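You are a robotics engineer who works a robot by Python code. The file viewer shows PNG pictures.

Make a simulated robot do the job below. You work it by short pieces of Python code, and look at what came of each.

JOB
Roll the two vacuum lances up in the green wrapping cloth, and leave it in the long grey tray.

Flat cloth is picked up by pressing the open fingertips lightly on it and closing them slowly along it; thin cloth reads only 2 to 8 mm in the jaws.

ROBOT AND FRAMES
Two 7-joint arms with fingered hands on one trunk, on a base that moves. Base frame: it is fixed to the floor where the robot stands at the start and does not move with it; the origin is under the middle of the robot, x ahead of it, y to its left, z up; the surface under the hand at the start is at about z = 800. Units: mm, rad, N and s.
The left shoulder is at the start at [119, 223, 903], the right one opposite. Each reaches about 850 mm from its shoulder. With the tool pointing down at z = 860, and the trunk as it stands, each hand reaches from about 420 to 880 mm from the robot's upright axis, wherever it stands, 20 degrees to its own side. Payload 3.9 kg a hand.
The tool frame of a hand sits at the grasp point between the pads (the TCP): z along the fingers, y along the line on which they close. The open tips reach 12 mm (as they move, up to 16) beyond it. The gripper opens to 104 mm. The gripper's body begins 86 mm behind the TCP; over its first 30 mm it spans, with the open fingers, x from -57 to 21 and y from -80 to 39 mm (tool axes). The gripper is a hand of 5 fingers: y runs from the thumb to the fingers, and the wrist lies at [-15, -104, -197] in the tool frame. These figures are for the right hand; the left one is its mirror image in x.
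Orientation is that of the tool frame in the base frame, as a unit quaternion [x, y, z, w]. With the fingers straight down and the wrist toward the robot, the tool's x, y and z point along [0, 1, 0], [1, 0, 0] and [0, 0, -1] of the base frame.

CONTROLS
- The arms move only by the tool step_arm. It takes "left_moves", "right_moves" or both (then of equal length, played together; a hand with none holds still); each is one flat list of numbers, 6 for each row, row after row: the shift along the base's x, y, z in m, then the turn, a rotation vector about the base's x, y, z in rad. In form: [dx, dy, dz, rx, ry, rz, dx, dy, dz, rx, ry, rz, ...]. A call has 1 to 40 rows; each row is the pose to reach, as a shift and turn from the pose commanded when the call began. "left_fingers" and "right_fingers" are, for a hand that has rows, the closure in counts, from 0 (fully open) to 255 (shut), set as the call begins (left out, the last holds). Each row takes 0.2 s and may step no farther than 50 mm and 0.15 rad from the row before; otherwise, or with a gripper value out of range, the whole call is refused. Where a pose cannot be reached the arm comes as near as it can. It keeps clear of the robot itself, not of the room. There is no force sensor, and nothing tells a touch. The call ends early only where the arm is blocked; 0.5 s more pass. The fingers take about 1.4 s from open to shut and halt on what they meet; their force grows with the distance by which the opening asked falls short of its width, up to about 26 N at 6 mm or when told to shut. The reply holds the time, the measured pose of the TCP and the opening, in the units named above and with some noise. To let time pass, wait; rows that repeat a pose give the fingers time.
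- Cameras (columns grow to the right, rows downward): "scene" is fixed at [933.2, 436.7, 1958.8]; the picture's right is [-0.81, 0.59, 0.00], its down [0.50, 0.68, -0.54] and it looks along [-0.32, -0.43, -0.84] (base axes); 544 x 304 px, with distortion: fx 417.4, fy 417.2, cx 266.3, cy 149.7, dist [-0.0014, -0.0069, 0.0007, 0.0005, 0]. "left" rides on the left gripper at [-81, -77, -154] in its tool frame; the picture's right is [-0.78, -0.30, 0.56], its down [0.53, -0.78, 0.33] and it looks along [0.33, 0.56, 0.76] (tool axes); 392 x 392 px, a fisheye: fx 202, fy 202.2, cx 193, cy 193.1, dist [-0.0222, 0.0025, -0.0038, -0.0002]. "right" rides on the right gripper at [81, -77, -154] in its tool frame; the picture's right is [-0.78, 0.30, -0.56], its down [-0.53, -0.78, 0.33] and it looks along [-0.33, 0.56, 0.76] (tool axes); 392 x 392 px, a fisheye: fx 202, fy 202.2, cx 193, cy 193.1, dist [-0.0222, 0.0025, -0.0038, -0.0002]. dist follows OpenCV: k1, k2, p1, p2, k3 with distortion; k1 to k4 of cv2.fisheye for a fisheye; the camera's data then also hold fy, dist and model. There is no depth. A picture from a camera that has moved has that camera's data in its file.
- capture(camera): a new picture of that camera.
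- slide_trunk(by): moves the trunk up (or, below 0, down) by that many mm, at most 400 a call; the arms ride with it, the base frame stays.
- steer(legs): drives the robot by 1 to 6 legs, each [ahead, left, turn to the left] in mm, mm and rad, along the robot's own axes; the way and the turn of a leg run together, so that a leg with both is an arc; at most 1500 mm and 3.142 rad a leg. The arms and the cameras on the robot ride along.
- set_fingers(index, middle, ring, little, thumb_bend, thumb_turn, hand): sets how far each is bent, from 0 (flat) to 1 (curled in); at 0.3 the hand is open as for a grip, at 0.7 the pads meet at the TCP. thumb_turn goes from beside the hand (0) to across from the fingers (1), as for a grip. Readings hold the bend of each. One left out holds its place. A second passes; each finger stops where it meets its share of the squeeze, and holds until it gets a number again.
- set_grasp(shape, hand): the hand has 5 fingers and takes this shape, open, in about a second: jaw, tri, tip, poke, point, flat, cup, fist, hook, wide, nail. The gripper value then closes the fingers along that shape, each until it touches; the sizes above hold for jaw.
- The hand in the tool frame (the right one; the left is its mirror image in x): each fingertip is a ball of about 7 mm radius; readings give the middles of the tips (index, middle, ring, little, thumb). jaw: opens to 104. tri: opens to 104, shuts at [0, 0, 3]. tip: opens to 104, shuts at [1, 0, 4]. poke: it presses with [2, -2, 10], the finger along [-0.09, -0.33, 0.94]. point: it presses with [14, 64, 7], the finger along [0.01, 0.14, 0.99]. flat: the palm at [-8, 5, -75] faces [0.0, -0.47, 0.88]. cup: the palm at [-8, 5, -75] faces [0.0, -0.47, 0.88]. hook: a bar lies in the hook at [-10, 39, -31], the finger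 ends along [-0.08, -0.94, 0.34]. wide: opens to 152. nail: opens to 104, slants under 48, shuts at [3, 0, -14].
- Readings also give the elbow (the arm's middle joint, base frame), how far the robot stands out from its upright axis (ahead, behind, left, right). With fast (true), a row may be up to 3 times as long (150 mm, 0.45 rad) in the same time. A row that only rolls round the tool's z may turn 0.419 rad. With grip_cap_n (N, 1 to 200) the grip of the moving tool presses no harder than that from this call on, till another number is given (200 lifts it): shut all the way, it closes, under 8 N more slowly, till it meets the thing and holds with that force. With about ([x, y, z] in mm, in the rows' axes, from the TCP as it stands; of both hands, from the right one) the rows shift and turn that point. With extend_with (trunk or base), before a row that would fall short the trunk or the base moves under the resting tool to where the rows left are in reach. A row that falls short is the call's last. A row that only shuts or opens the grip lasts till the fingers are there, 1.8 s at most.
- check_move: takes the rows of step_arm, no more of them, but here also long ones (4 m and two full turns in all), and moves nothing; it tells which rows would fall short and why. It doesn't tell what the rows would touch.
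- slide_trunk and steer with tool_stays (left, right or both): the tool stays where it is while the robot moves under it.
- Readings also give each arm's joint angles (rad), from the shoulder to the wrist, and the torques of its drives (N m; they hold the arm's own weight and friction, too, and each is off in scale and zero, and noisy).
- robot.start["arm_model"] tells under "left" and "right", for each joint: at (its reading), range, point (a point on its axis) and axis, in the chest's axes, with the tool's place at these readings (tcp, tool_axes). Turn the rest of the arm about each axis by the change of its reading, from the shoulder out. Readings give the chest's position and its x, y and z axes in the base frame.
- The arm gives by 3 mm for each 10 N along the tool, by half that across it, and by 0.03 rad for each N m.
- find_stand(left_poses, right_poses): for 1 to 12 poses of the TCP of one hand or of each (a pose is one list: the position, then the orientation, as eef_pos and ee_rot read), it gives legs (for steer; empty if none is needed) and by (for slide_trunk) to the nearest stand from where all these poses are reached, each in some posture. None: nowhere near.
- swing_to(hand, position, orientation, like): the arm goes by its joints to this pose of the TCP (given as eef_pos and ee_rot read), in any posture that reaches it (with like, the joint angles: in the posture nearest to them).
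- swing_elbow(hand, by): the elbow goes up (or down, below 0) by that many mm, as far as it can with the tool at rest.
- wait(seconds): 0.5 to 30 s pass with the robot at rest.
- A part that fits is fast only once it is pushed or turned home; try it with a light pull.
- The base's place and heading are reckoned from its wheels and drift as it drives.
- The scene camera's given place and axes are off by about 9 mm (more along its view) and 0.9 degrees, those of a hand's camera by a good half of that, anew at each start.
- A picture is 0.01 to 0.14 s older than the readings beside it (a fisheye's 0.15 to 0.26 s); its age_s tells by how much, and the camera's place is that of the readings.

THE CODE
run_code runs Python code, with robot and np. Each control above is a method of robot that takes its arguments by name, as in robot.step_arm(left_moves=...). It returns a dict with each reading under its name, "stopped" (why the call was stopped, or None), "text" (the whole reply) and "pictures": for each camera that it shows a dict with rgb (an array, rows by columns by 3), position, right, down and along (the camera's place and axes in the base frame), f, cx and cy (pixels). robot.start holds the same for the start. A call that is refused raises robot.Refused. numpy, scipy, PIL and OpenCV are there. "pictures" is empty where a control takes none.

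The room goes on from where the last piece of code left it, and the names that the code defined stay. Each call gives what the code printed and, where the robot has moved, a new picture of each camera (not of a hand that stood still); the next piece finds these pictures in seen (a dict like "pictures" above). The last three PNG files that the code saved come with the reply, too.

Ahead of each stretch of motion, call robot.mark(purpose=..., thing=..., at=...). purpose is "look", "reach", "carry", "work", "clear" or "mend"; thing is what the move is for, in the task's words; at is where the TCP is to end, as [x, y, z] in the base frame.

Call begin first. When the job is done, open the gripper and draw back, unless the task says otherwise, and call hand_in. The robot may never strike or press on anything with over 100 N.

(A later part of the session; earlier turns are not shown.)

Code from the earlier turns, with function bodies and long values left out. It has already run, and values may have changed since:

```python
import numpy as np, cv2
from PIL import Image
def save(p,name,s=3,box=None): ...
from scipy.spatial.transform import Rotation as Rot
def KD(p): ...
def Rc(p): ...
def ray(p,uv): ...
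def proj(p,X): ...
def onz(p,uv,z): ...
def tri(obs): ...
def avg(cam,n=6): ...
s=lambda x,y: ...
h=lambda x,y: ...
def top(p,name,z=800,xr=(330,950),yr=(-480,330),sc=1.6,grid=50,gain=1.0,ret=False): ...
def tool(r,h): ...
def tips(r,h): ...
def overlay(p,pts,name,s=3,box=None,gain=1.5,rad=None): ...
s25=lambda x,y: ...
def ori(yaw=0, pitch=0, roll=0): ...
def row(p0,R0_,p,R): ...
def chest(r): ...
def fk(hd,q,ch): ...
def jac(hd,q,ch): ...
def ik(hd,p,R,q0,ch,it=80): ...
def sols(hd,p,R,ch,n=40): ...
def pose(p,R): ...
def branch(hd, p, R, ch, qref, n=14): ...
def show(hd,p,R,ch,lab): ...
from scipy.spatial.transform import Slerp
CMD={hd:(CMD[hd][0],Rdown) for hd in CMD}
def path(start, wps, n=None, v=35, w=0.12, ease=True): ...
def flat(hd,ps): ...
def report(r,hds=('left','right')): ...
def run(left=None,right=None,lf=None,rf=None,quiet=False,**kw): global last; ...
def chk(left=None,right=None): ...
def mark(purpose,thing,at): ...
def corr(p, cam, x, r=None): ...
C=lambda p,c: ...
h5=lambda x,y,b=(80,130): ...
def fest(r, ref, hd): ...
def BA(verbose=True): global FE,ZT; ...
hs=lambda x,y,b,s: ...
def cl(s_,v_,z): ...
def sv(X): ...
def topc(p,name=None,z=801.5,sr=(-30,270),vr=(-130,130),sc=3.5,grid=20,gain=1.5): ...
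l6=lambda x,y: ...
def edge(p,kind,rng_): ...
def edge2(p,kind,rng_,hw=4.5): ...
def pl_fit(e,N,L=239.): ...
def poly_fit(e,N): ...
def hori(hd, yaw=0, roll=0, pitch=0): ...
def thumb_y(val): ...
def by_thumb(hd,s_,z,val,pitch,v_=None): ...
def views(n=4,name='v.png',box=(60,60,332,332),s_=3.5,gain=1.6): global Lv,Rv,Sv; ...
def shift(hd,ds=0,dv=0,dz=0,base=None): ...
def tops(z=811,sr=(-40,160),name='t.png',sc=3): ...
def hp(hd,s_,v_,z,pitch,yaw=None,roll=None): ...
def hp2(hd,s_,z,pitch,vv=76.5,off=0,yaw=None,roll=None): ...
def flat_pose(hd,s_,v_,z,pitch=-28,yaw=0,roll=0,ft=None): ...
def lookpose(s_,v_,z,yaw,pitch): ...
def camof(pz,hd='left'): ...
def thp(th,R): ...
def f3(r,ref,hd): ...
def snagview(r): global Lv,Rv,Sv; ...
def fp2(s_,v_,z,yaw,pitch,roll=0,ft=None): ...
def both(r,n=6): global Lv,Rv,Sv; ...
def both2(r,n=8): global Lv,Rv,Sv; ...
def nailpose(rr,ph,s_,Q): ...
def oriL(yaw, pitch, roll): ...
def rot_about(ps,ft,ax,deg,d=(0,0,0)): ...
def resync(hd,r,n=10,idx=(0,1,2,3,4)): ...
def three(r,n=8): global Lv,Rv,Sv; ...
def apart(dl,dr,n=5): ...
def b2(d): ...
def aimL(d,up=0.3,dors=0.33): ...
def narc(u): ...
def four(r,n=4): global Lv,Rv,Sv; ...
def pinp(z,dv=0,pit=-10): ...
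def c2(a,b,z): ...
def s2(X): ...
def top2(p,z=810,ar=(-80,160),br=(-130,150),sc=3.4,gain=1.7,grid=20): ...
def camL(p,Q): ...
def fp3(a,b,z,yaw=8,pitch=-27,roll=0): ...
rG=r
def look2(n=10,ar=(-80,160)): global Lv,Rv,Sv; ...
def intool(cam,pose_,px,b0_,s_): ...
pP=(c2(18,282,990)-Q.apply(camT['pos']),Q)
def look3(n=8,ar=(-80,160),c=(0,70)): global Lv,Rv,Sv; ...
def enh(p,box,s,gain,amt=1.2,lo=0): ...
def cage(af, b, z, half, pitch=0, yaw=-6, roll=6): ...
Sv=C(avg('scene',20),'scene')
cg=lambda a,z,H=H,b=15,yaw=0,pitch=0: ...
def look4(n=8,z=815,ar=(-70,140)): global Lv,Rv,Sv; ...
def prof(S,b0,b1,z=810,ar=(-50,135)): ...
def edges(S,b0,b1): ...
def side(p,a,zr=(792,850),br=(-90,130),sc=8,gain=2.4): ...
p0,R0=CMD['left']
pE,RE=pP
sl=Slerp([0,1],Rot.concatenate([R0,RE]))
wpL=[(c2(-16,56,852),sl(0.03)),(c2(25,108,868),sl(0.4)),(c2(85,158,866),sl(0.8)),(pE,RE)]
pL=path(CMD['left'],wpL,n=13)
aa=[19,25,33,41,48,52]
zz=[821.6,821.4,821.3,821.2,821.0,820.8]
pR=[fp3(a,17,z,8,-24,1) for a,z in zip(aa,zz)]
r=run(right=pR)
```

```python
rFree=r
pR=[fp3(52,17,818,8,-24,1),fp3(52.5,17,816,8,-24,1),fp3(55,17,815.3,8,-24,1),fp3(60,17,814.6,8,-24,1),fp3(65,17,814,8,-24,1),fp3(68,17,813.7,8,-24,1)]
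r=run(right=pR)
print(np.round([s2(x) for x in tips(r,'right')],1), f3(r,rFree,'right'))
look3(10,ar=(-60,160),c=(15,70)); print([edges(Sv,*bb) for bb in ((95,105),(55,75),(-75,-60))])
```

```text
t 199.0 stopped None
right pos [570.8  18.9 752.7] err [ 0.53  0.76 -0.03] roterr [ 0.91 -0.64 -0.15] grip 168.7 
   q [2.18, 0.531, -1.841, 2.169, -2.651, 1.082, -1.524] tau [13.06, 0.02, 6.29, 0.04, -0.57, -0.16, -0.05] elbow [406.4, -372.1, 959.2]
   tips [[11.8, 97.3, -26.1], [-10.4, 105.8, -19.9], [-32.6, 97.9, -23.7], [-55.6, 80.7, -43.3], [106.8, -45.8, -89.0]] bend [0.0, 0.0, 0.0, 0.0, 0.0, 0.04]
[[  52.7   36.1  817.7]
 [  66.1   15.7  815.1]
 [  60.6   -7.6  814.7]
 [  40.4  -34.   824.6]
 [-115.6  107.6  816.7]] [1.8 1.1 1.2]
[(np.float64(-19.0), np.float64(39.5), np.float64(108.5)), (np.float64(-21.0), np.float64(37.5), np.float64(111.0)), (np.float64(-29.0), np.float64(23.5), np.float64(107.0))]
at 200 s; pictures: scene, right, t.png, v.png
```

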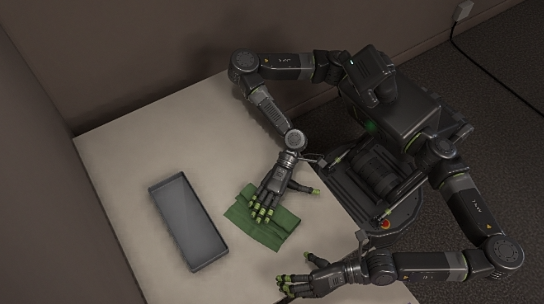

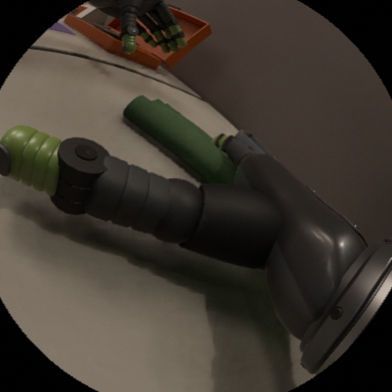

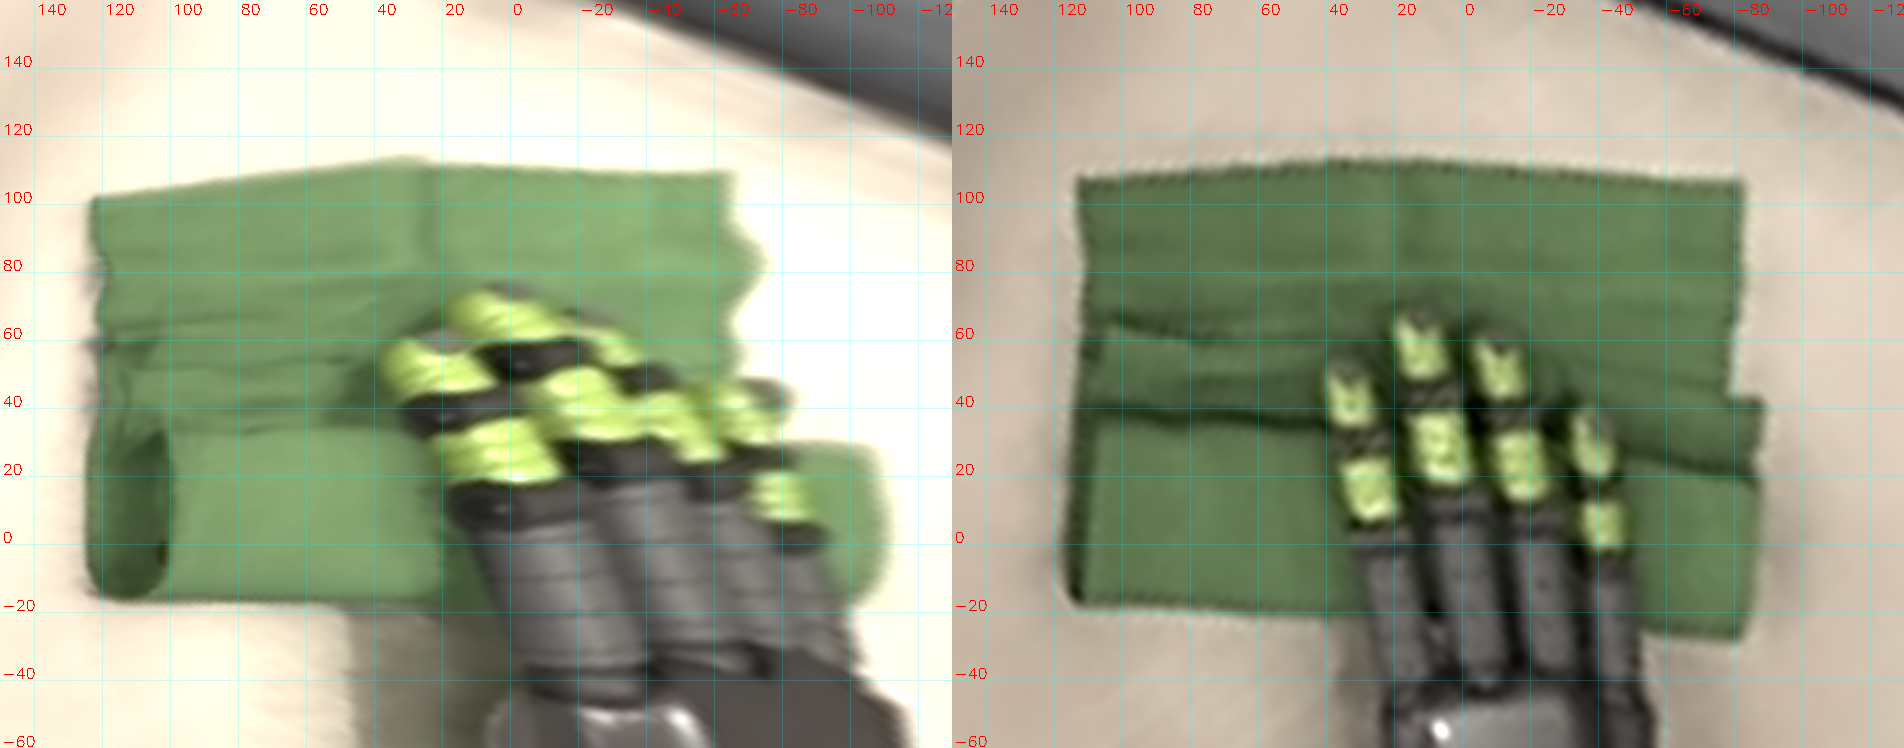

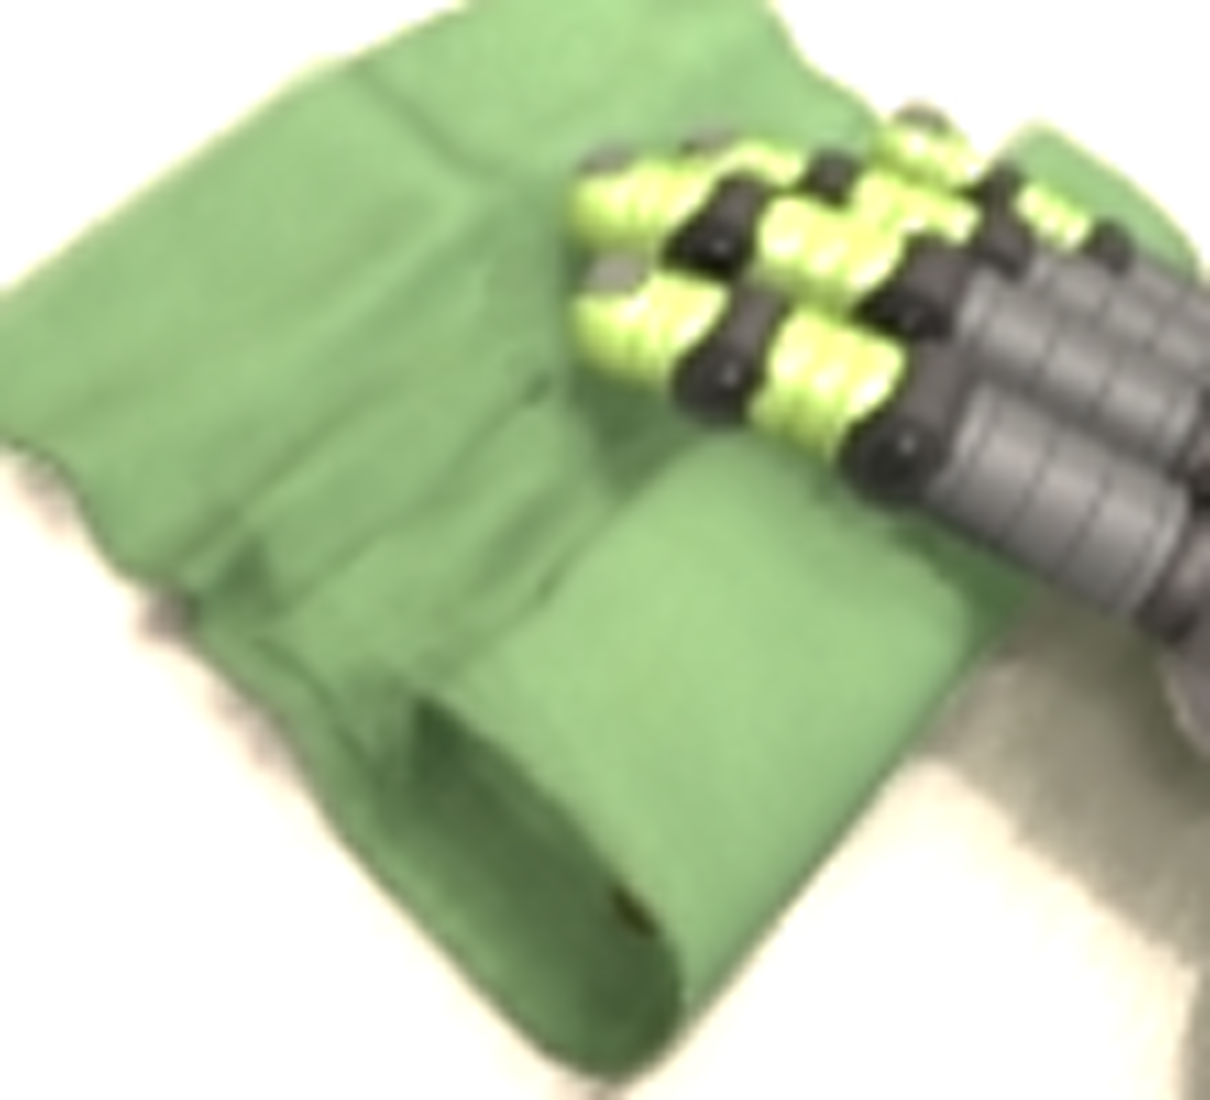

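```python
H=51.0
tg=cg(63,842,b=60)
p0,R0=CMD['left']; sl=Slerp([0,1],Rot.concatenate([R0,tg[1]]))
wpL=[(c2(85,150,868),sl(0.35)),(c2(35,92,866),sl(0.8)),tg,cg(61,818,b=57),cg(55,812.2,b=56)]
pL=path(CMD['left'],wpL,n=15)
pL2=path(pL[-1],[cg(23,812,b=56)],n=6,ease=False); pL2[-2]=cg(26,812,b=56); pL2[-3]=cg(32,812,b=56); pL2[-4]=cg(40,812,b=56);pL2[-5]=cg(47,812,b=56)
pL=pL+pL2[1:]
pR=path(CMD['right'],[fp3(67,16,828,8,-24,1),fp3(55,8,838,8,-24,1),fp3(19,-18,838,8,-24,1)],n=10); pR=pR+[pR[-1]]*(len(pL)-len(pR))
for l,r_ in zip(pL,pR):
    print(np.round(s2(l[0]+l[1].apply([0,-52,2])),0),np.round(s2(l[0]+l[1].apply([-6,51,4])),0),'| R index',np.round(s2(r_[0]+r_[1].apply([11.4,96.8,-25])),0),'thumb',np.round(s2(r_[0]+r_[1].apply([106.8,-45.8,-89])),0))
t=chk(left=pL,right=pR)
```

```text
[ 81. 187. 844.] [175. 169. 882.] | R index [ 53.  36. 818.] thumb [-116.  108.  820.]
[ 74. 183. 846.] [169. 165. 882.] | R index [ 52.  36. 825.] thumb [-116.  107.  827.]
[ 63. 177. 849.] [159. 158. 882.] | R index [ 50.  34. 833.] thumb [-118.  105.  835.]
[ 50. 168. 852.] [147. 149. 881.] | R index [ 43.  29. 839.] thumb [-126.  100.  841.]
[ 38. 158. 855.] [136. 139. 880.] | R index [ 35.  24. 839.] thumb [-133.   95.  841.]
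[ 26. 147. 857.] [126. 129. 878.] | R index [ 28.  19. 839.] thumb [-141.   90.  841.]
[ 15. 136. 858.] [116. 119. 875.] | R index [ 20.  13. 839.] thumb [-148.   85.  841.]
[  5. 124. 859.] [106. 109. 873.] | R index [ 12.   7. 839.] thumb [-156.   79.  841.]
[ -6. 111. 860.] [ 96.  97. 870.] | R index [  6.   3. 839.] thumb [-162.   74.  841.]
[-16.  95. 861.] [ 86.  84. 867.] | R index [  4.   1. 839.] thumb [-165.   73.  841.]
[-28.  73. 858.] [ 74.  63. 860.] | R index [  4.   1. 839.] thumb [-165.   73.  841.]
[-39.  51. 848.] [ 64.  45. 847.] | R index [  4.   1. 839.] thumb [-165.   73.  841.]
[-41.  47. 830.] [ 62.  41. 828.] | R index [  4.   1. 839.] thumb [-165.   73.  841.]
[-44.  46. 818.] [ 59.  40. 817.] | R index [  4.   1. 839.] thumb [-165.   73.  841.]
[-48.  45. 815.] [ 55.  39. 814.] | R index [  4.   1. 839.] thumb [-165.   73.  841.]
[-56.  45. 815.] [ 47.  39. 814.] | R index [  4.   1. 839.] thumb [-165.   73.  841.]
[-63.  45. 815.] [ 40.  39. 814.] | R index [  4.   1. 839.] thumb [-165.   73.  841.]
[-71.  45. 815.] [ 32.  39. 814.] | R index [  4.   1. 839.] thumb [-165.   73.  841.]
[-77.  45. 815.] [ 26.  39. 814.] | R index [  4.   1. 839.] thumb [-165.   73.  841.]
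[-80.  45. 815.] [ 23.  39. 814.] | R index [  4.   1. 839.] thumb [-165.   73.  841.]
every row is in reach
left fingertips at the last pose, as now bent (base frame): [[614.0, 58.0, 814.0], [608.0, 73.0, 812.0], [604.0, 89.0, 814.0], [595.0, 104.0, 830.0], [499.0, 27.0, 815.0]]
right fingertips at the last pose, as now bent (base frame): [[599.0, 14.0, 839.0], [619.0, -2.0, 838.0], [620.0, -26.0, 837.0], [609.0, -57.0, 844.0], [417.0, 30.0, 841.0]]
at 200 s; pictures: scene
```

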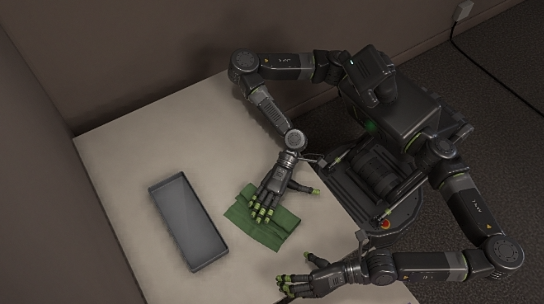

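```python
mark('mend','green wrapping cloth',pL[-1][0])
r=run(left=pL,right=pR,lf=40)
print(np.round([s2(x) for x in tips(r,'left')],1)); rL3=r; rR3=r
look4(); print([edges(Sv,*bb) for bb in ((98,106),(20,30),(-80,-72))])
```

```text
t 204.8 stopped None
left pos [555.3  45.9 816.4] err [-0.62 -0.32 -0.73] roterr [ 0.42  0.01 -0.13] grip 87.8 
   q [2.475, 0.435, -1.754, 1.963, 1.347, -1.506, 1.866] tau [12.64, 0.0, 6.89, -2.79, -0.82, 0.09, -0.11] elbow [388.8, 342.5, 1042.8]
   tips [[-6.7, 50.6, 4.6], [10.8, 50.4, 4.6], [27.4, 51.5, 0.5], [41.6, 50.6, -16.7], [0.5, -52.2, 3.3]] bend [0.36, 0.36, 0.36, 0.37, 0.37, 0.98]
right pos [534.6 -29.8 776.5] err [ 0.28  0.37 -0.53] roterr [ 1.02 -0.45 -0.1 ] grip 168.7 
   q [2.265, 0.709, -1.836, 2.358, -2.587, 1.093, -1.553] tau [12.08, -1.2, 6.51, -1.24, -0.99, 0.01, 0.02] elbow [371.9, -422.8, 972.5]
   tips [[11.7, 97.0, -25.7], [-10.4, 105.8, -19.9], [-32.6, 97.1, -23.5], [-55.0, 77.7, -38.3], [106.8, -45.8, -89.0]] bend [0.0, 0.0, 0.0, 0.0, 0.0, 0.04]
[[ 21.9  38.1 812.6]
 [ 21.7  55.5 810.9]
 [ 22.9  72.5 813.3]
 [ 22.   88.3 829.1]
 [-80.9  45.7 813. ]]
[(np.float64(-50.0), np.float64(32.0), np.float64(108.0)), (np.float64(-50.0), np.float64(4.0), np.float64(113.5)), (np.float64(-50.0), np.float64(15.0), np.float64(107.0))]
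at 205 s; pictures: scene, right, left, t.png, a.png
```

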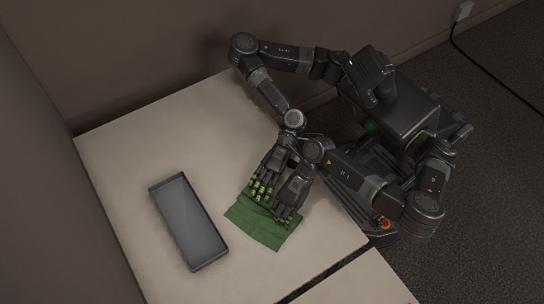

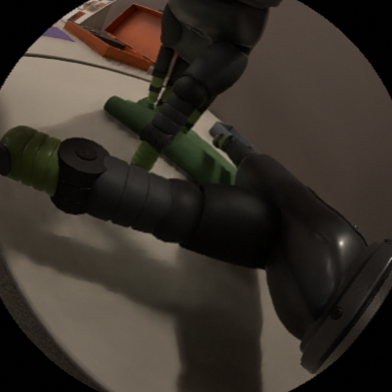

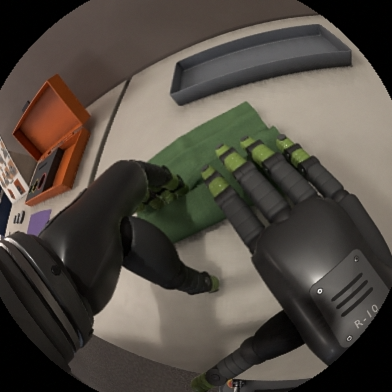

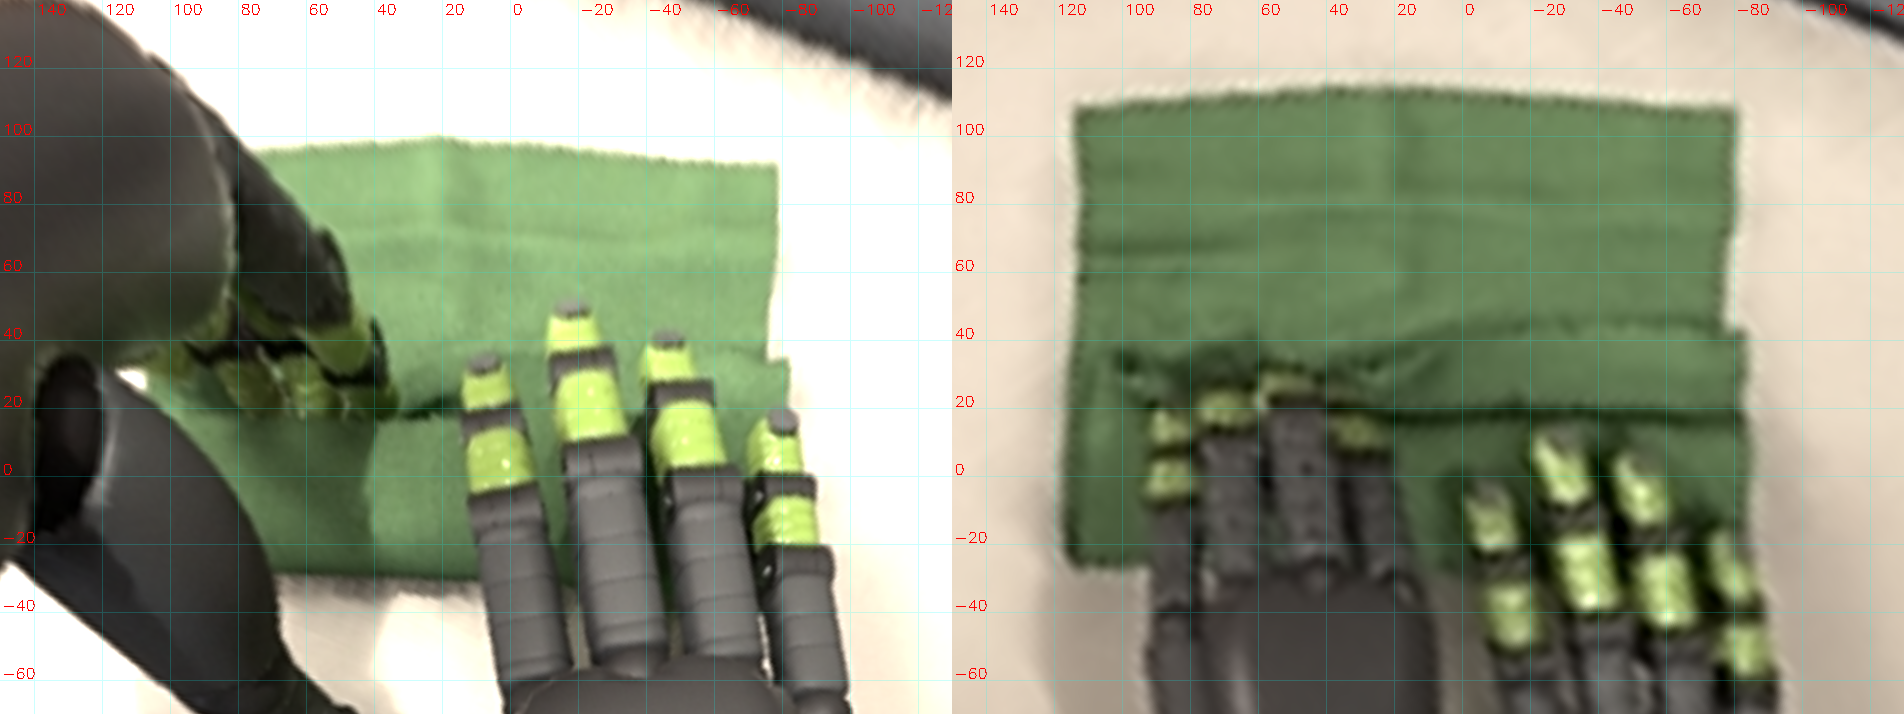

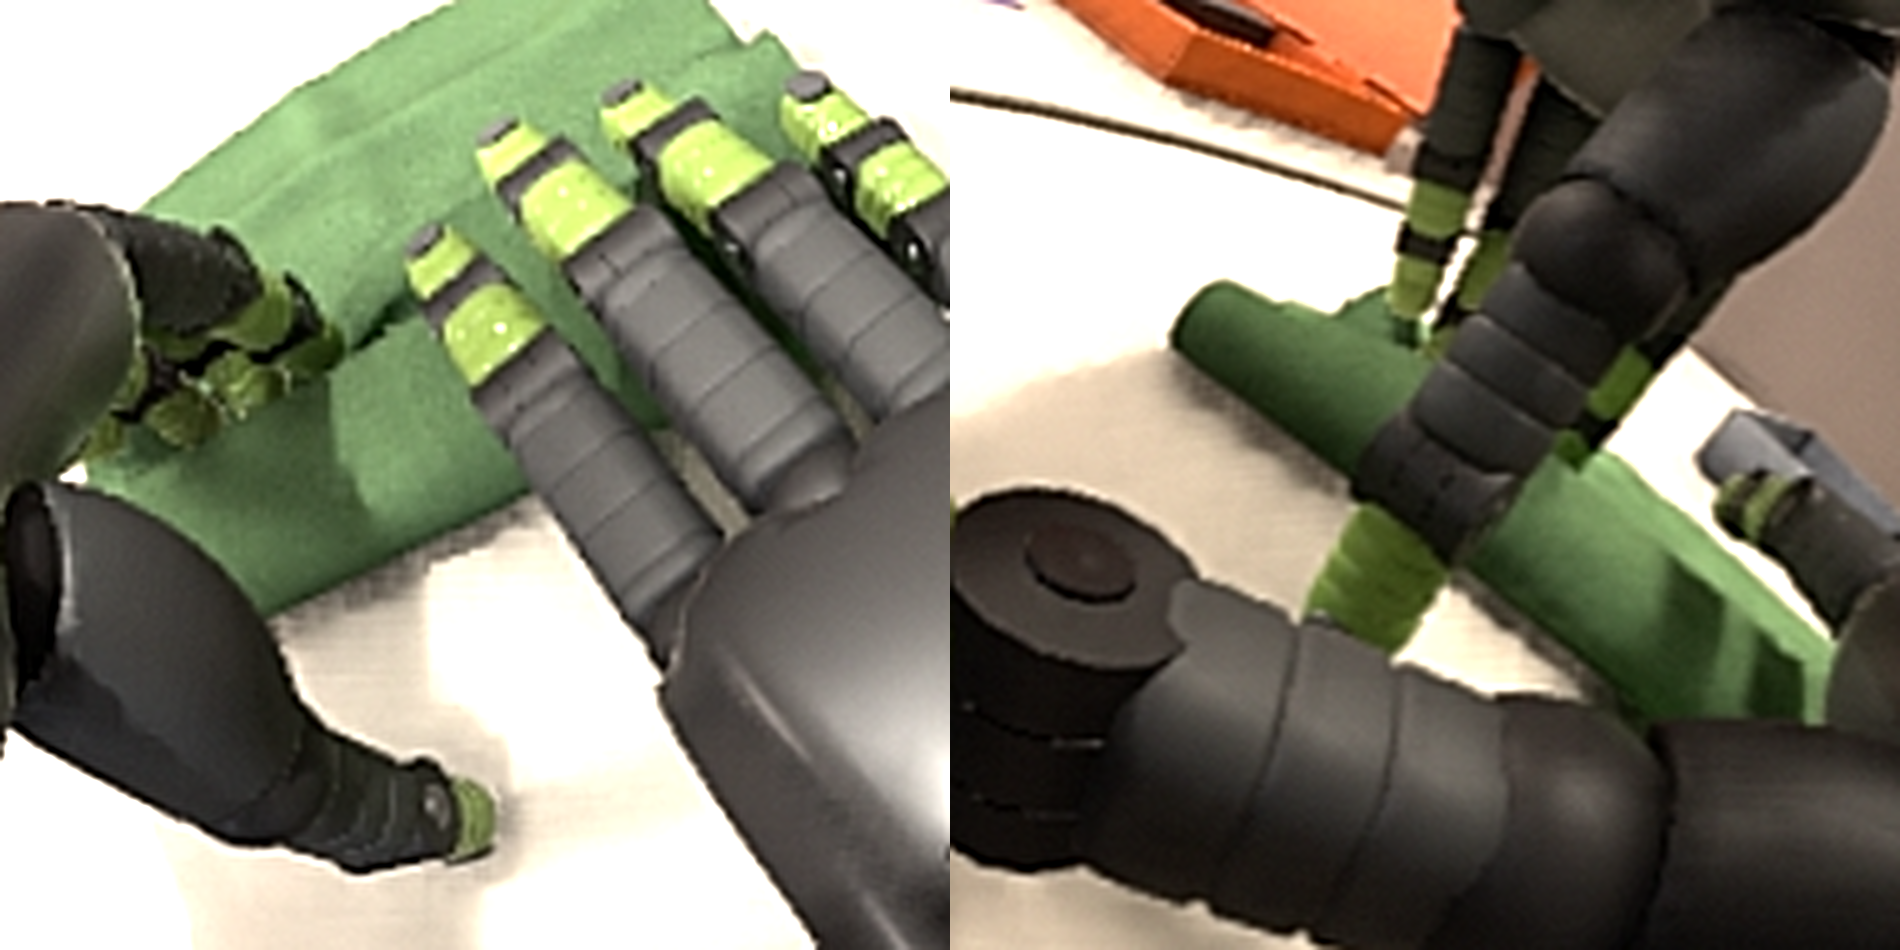

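```python
pL=path(CMD['left'],[cg(30,816,b=58),cg(37,830,b=70),cg(37,828,b=82)],n=7)
pR=path(CMD['right'],[fp3(19,6,834,8,-24,1)],n=5); pR=[CMD['right']]*2+pR
mark('reach','green wrapping cloth',cg(35,810,b=82)[0])
r=run(left=pL,right=pR)
print(np.round([s2(x) for x in tips(r,'left')],1)); rL3=r; rR3=r
look4(z=808); print([edges(Sv,*bb) for bb in ((98,106),(20,30),(-80,-72))])
```

```text
t 206.6 stopped None
left pos [560.6  76.1 832.5] err [-0.69  0.84 -0.63] roterr [ 0.42  0.01 -0.13] grip 87.8 
   q [2.485, 0.527, -1.749, 1.979, 1.358, -1.503, 1.787] tau [12.61, -1.38, 7.03, -3.1, -0.75, -0.01, -0.07] elbow [373.3, 373.2, 1048.5]
   tips [[-6.7, 50.6, 4.6], [10.8, 50.4, 4.6], [27.4, 51.5, 0.5], [41.6, 50.6, -16.7], [0.5, -52.2, 3.3]] bend [0.36, 0.36, 0.36, 0.37, 0.37, 0.98]
right pos [527.1  -5.9 773.2] err [0.12 1.43 0.17] roterr [ 1.08 -0.36 -0.08] grip 168.7 
   q [2.229, 0.618, -1.824, 2.346, -2.613, 1.161, -1.503] tau [12.41, -0.75, 6.32, -0.95, -1.02, 0.08, 0.01] elbow [387.5, -396.2, 971.6]
   tips [[11.7, 97.0, -25.7], [-10.4, 105.8, -19.9], [-32.6, 97.1, -23.5], [-55.0, 77.7, -38.3], [106.8, -45.8, -89.0]] bend [0.0, 0.0, 0.0, 0.0, 0.0, 0.04]
[[ 36.2  65.3 828.7]
 [ 36.   82.7 827. ]
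 [ 37.2  99.6 829.4]
 [ 36.3 115.4 845.2]
 [-66.6  72.8 829.1]]
[(np.float64(-50.0), np.float64(13.5), np.float64(108.0)), (np.float64(-50.0), np.float64(17.0), np.float64(113.0)), (np.float64(-36.5), np.float64(15.0), np.float64(107.0))]
at 207 s; pictures: scene, right, left, t.png, a.png
```

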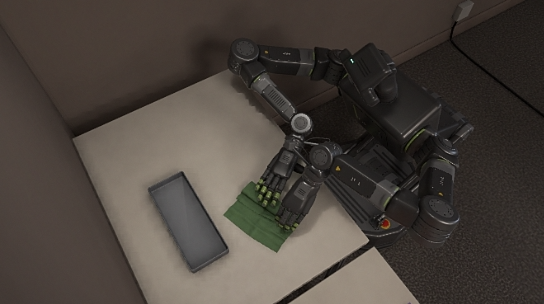

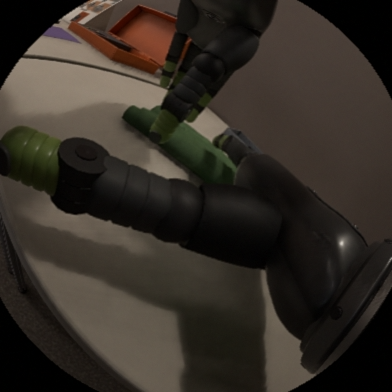

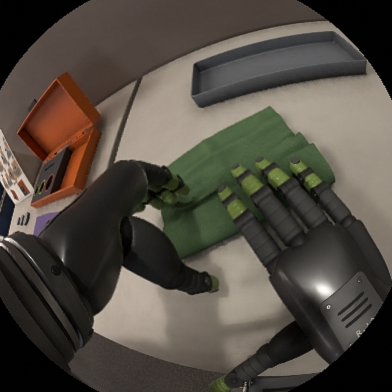

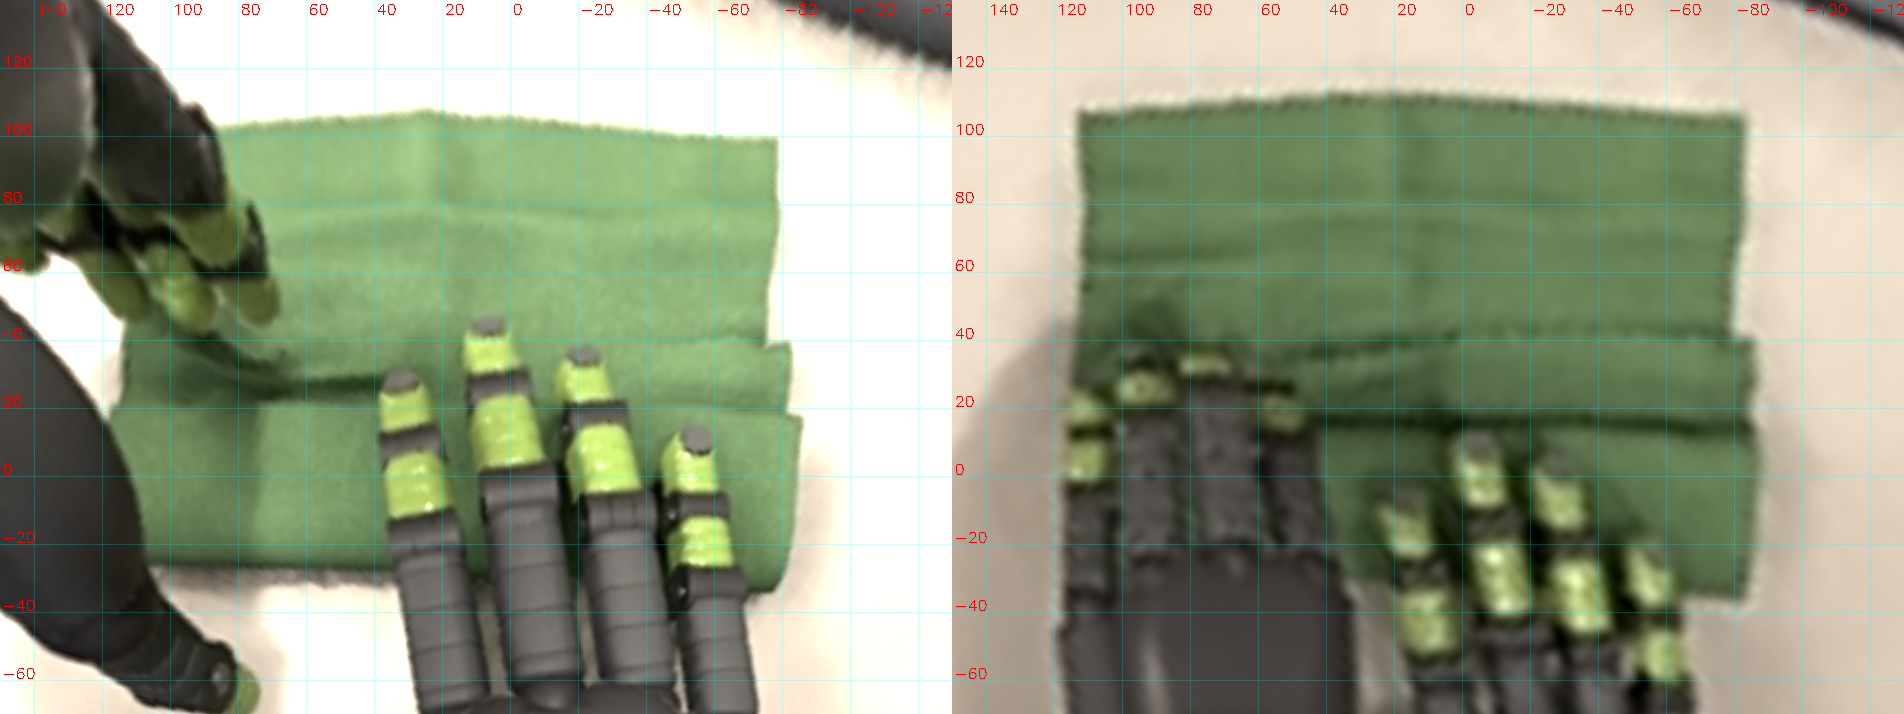

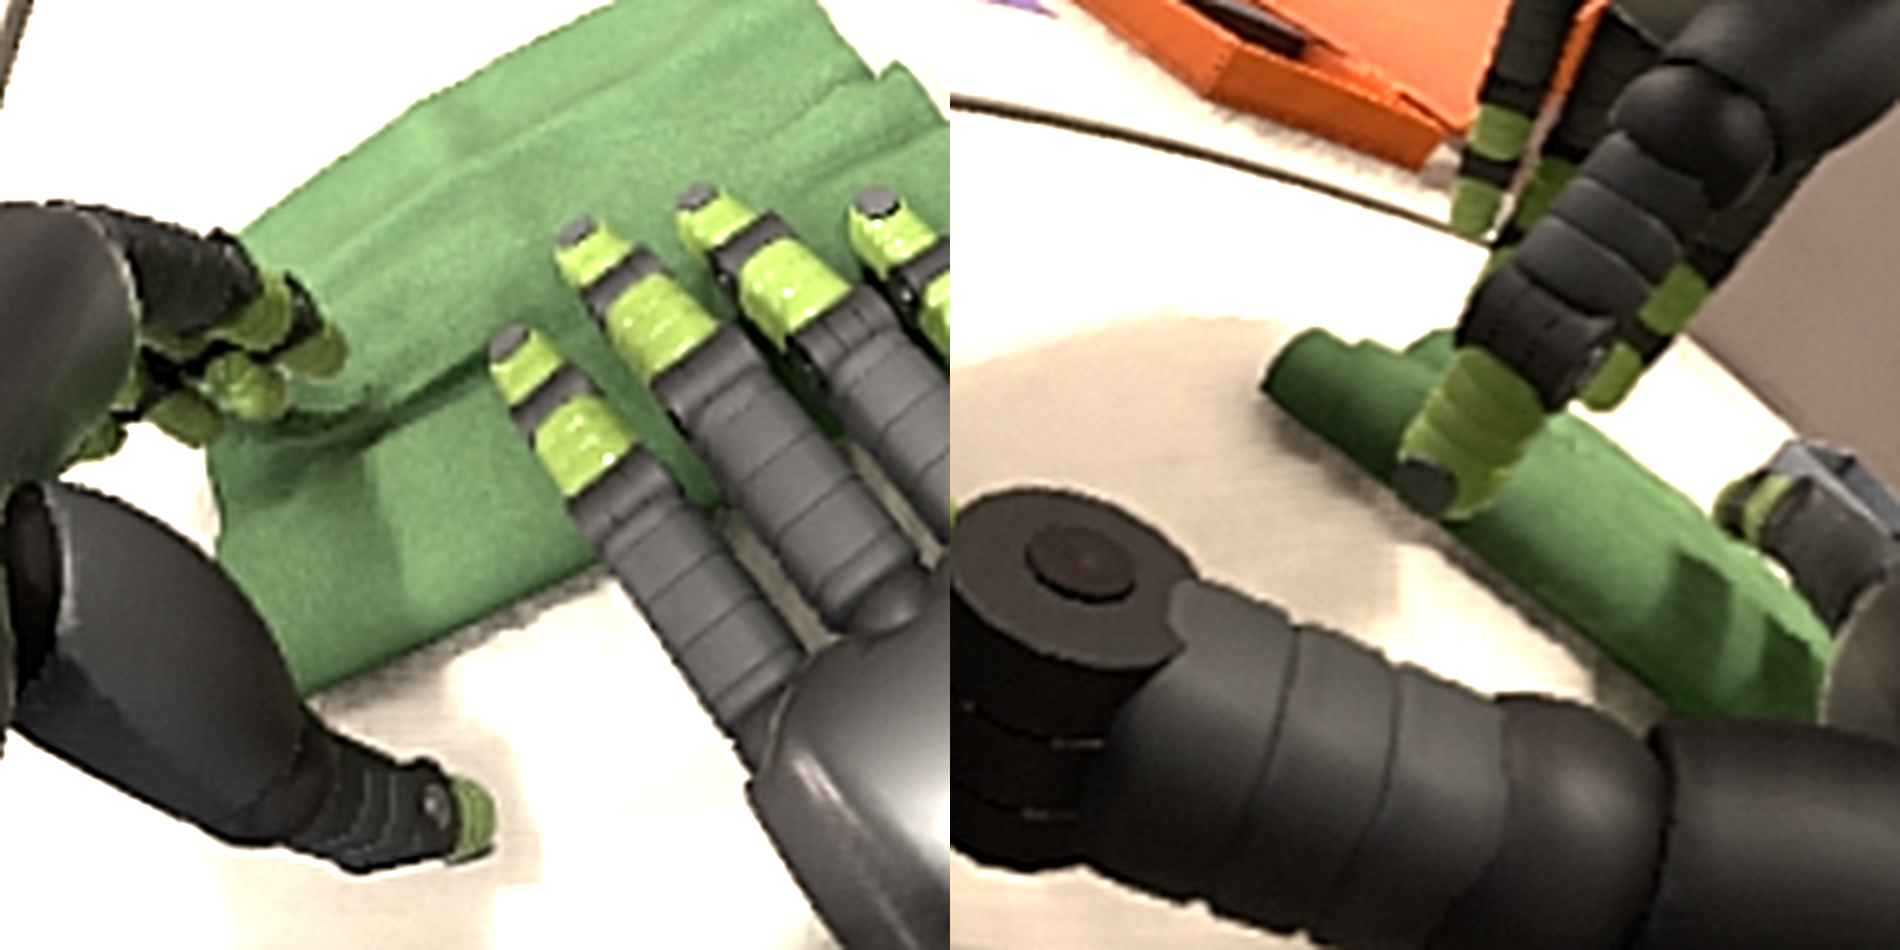

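```python
Lv=C(avg('left',20),'left');Sv=C(avg('scene',24),'scene')
pts=[c2(a,b,803) for a in (20,30,40) for b in (40,65,83,100)]
im=enh(Lv,(150,165,240,245),12,2.6,amt=1.0)
for X in pts:
    uv=proj(Lv,X[None])[0]; c=(int((uv[0]-150+.5)*12),int((uv[1]-165+.5)*12)); cv2.circle(im,c,3,(255,0,0),-1); cv2.putText(im,'%d,%d'%tuple(np.round(s2(X)[:2])),(c[0]+4,c[1]),0,0.45,(255,255,0),1)
Image.fromarray(im).save('a.png')
Image.fromarray(enh(Sv,(215,180,310,260),12,1.9)).save('c.png')
```

```text
at 207 s; pictures: a.png, c.png
```

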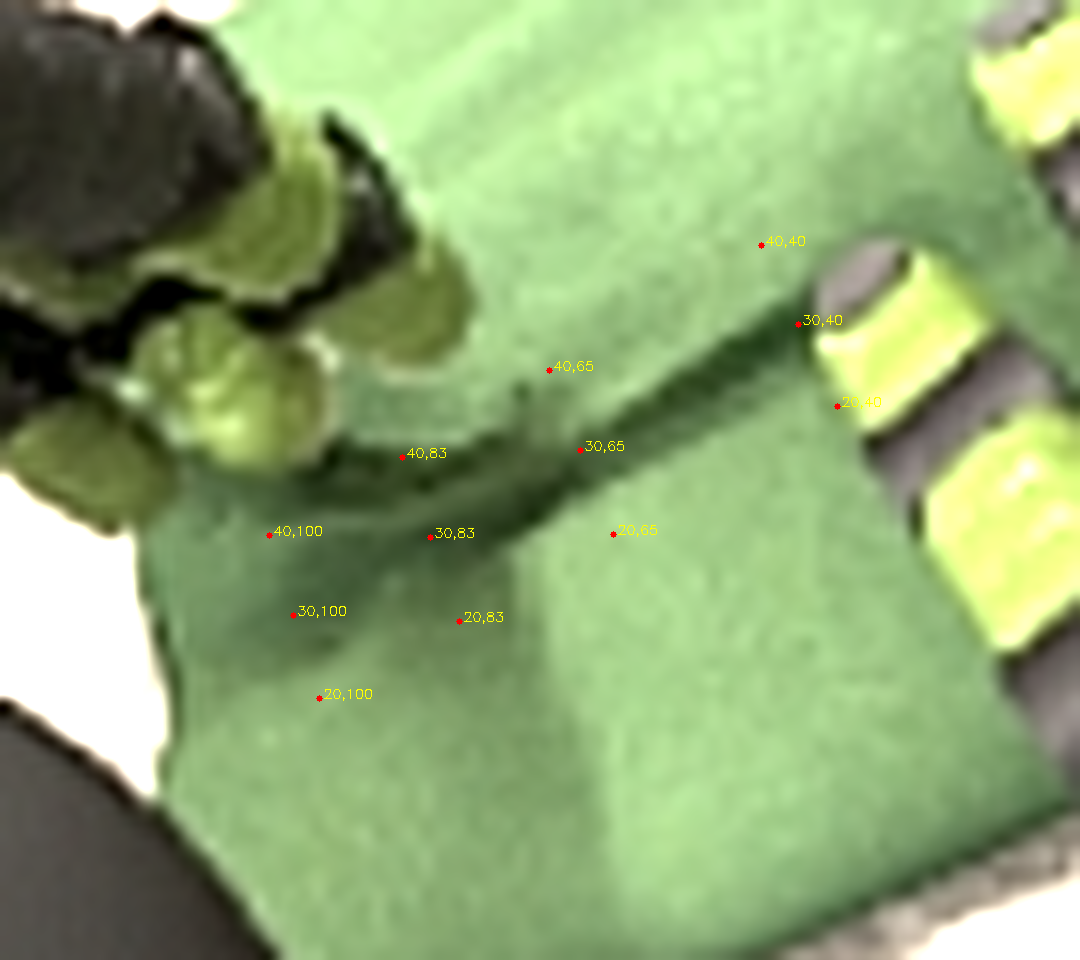

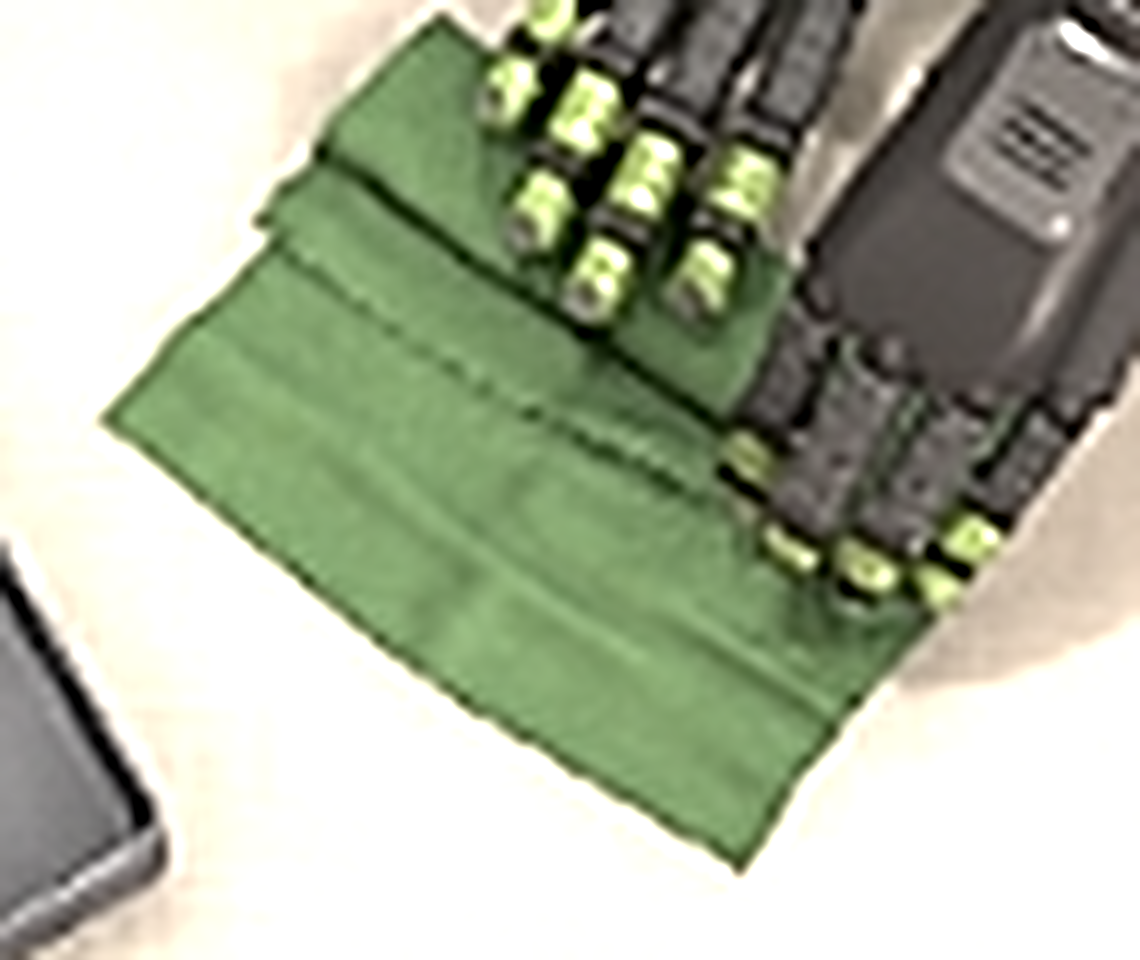

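```python
pL=[cg(34,826,b=82),cg(29.5,822,b=82),cg(28.5,817,b=82),cg(30,813.5,b=82),cg(32.5,811.3,b=82),cg(34,810.2,b=82),cg(34.3,809.8,b=82),cg(34.3,809.8,b=82)]
pR=[CMD['right']]*2+[fp3(a,6,z,8,-24,1) for a,z in ((18.7,832),(18,828),(17.5,824),(17,821),(17,819.3),(17,818.8))]
r=run(left=pL,right=pR)
print(np.round([s2(x) for x in tips(r,'left')],1), f3(r,rL3,'left'))
print(np.round([s2(x) for x in tips(r,'right')],1), f3(r,rR3,'right'))
look4(z=808); print([edges(Sv,*bb) for bb in ((104,110),(30,40),(-80,-72))])
```

```text
t 208.4 stopped None
left pos [559.8  74.5 814.1] err [ 1.08  0.07 -0.83] roterr [ 0.35 -0.07  0.04] grip 87.7 
   q [2.45, 0.524, -1.766, 2.0, 1.316, -1.491, 1.82] tau [12.66, -0.51, 6.87, -2.98, -0.81, 0.06, -0.1] elbow [384.6, 368.8, 1037.6]
   tips [[-6.7, 50.6, 4.6], [10.8, 50.4, 4.6], [27.4, 51.5, 0.5], [41.6, 50.6, -16.7], [0.5, -52.2, 3.3]] bend [0.36, 0.36, 0.36, 0.37, 0.37, 0.98]
right pos [523.6  -6.4 759.3] err [-1.48  1.54  1.47] roterr [ 1.34 -1.04 -0.17] grip 169.1 
   q [2.185, 0.616, -1.841, 2.356, -2.686, 1.178, -1.48] tau [10.35, -0.43, 4.0, 0.03, -0.05, -0.01, 0.02] elbow [393.8, -397.5, 962.8]
   tips [[12.1, 96.9, -26.0], [-10.5, 106.8, -21.5], [-33.5, 98.6, -26.1], [-55.0, 77.7, -38.3], [106.8, -45.8, -89.0]] bend [0.0, 0.0, 0.0, 0.0, 0.0, 0.04]
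[[ 35.   64.1 810.3]
 [ 34.8  81.5 808.6]
 [ 35.8  98.5 811. ]
 [ 34.9 114.3 826.7]
 [-67.8  71.3 810.6]] [-0.5  0.2  0.4]
[[  -0.9   26.3  824.8]
 [  13.1    5.5  824.4]
 [   7.1  -18.6  824.4]
 [ -13.6  -43.4  825.7]
 [-168.8   97.7  822.9]] [1.7 0.9 4.7]
[(np.float64(-50.0), np.float64(19.5), np.float64(108.0)), (np.float64(-50.0), np.float64(17.5), np.float64(113.0)), (np.float64(-36.0), np.float64(14.0), np.float64(107.5))]
at 210 s; pictures: scene, right, left, t.png, a.png
```

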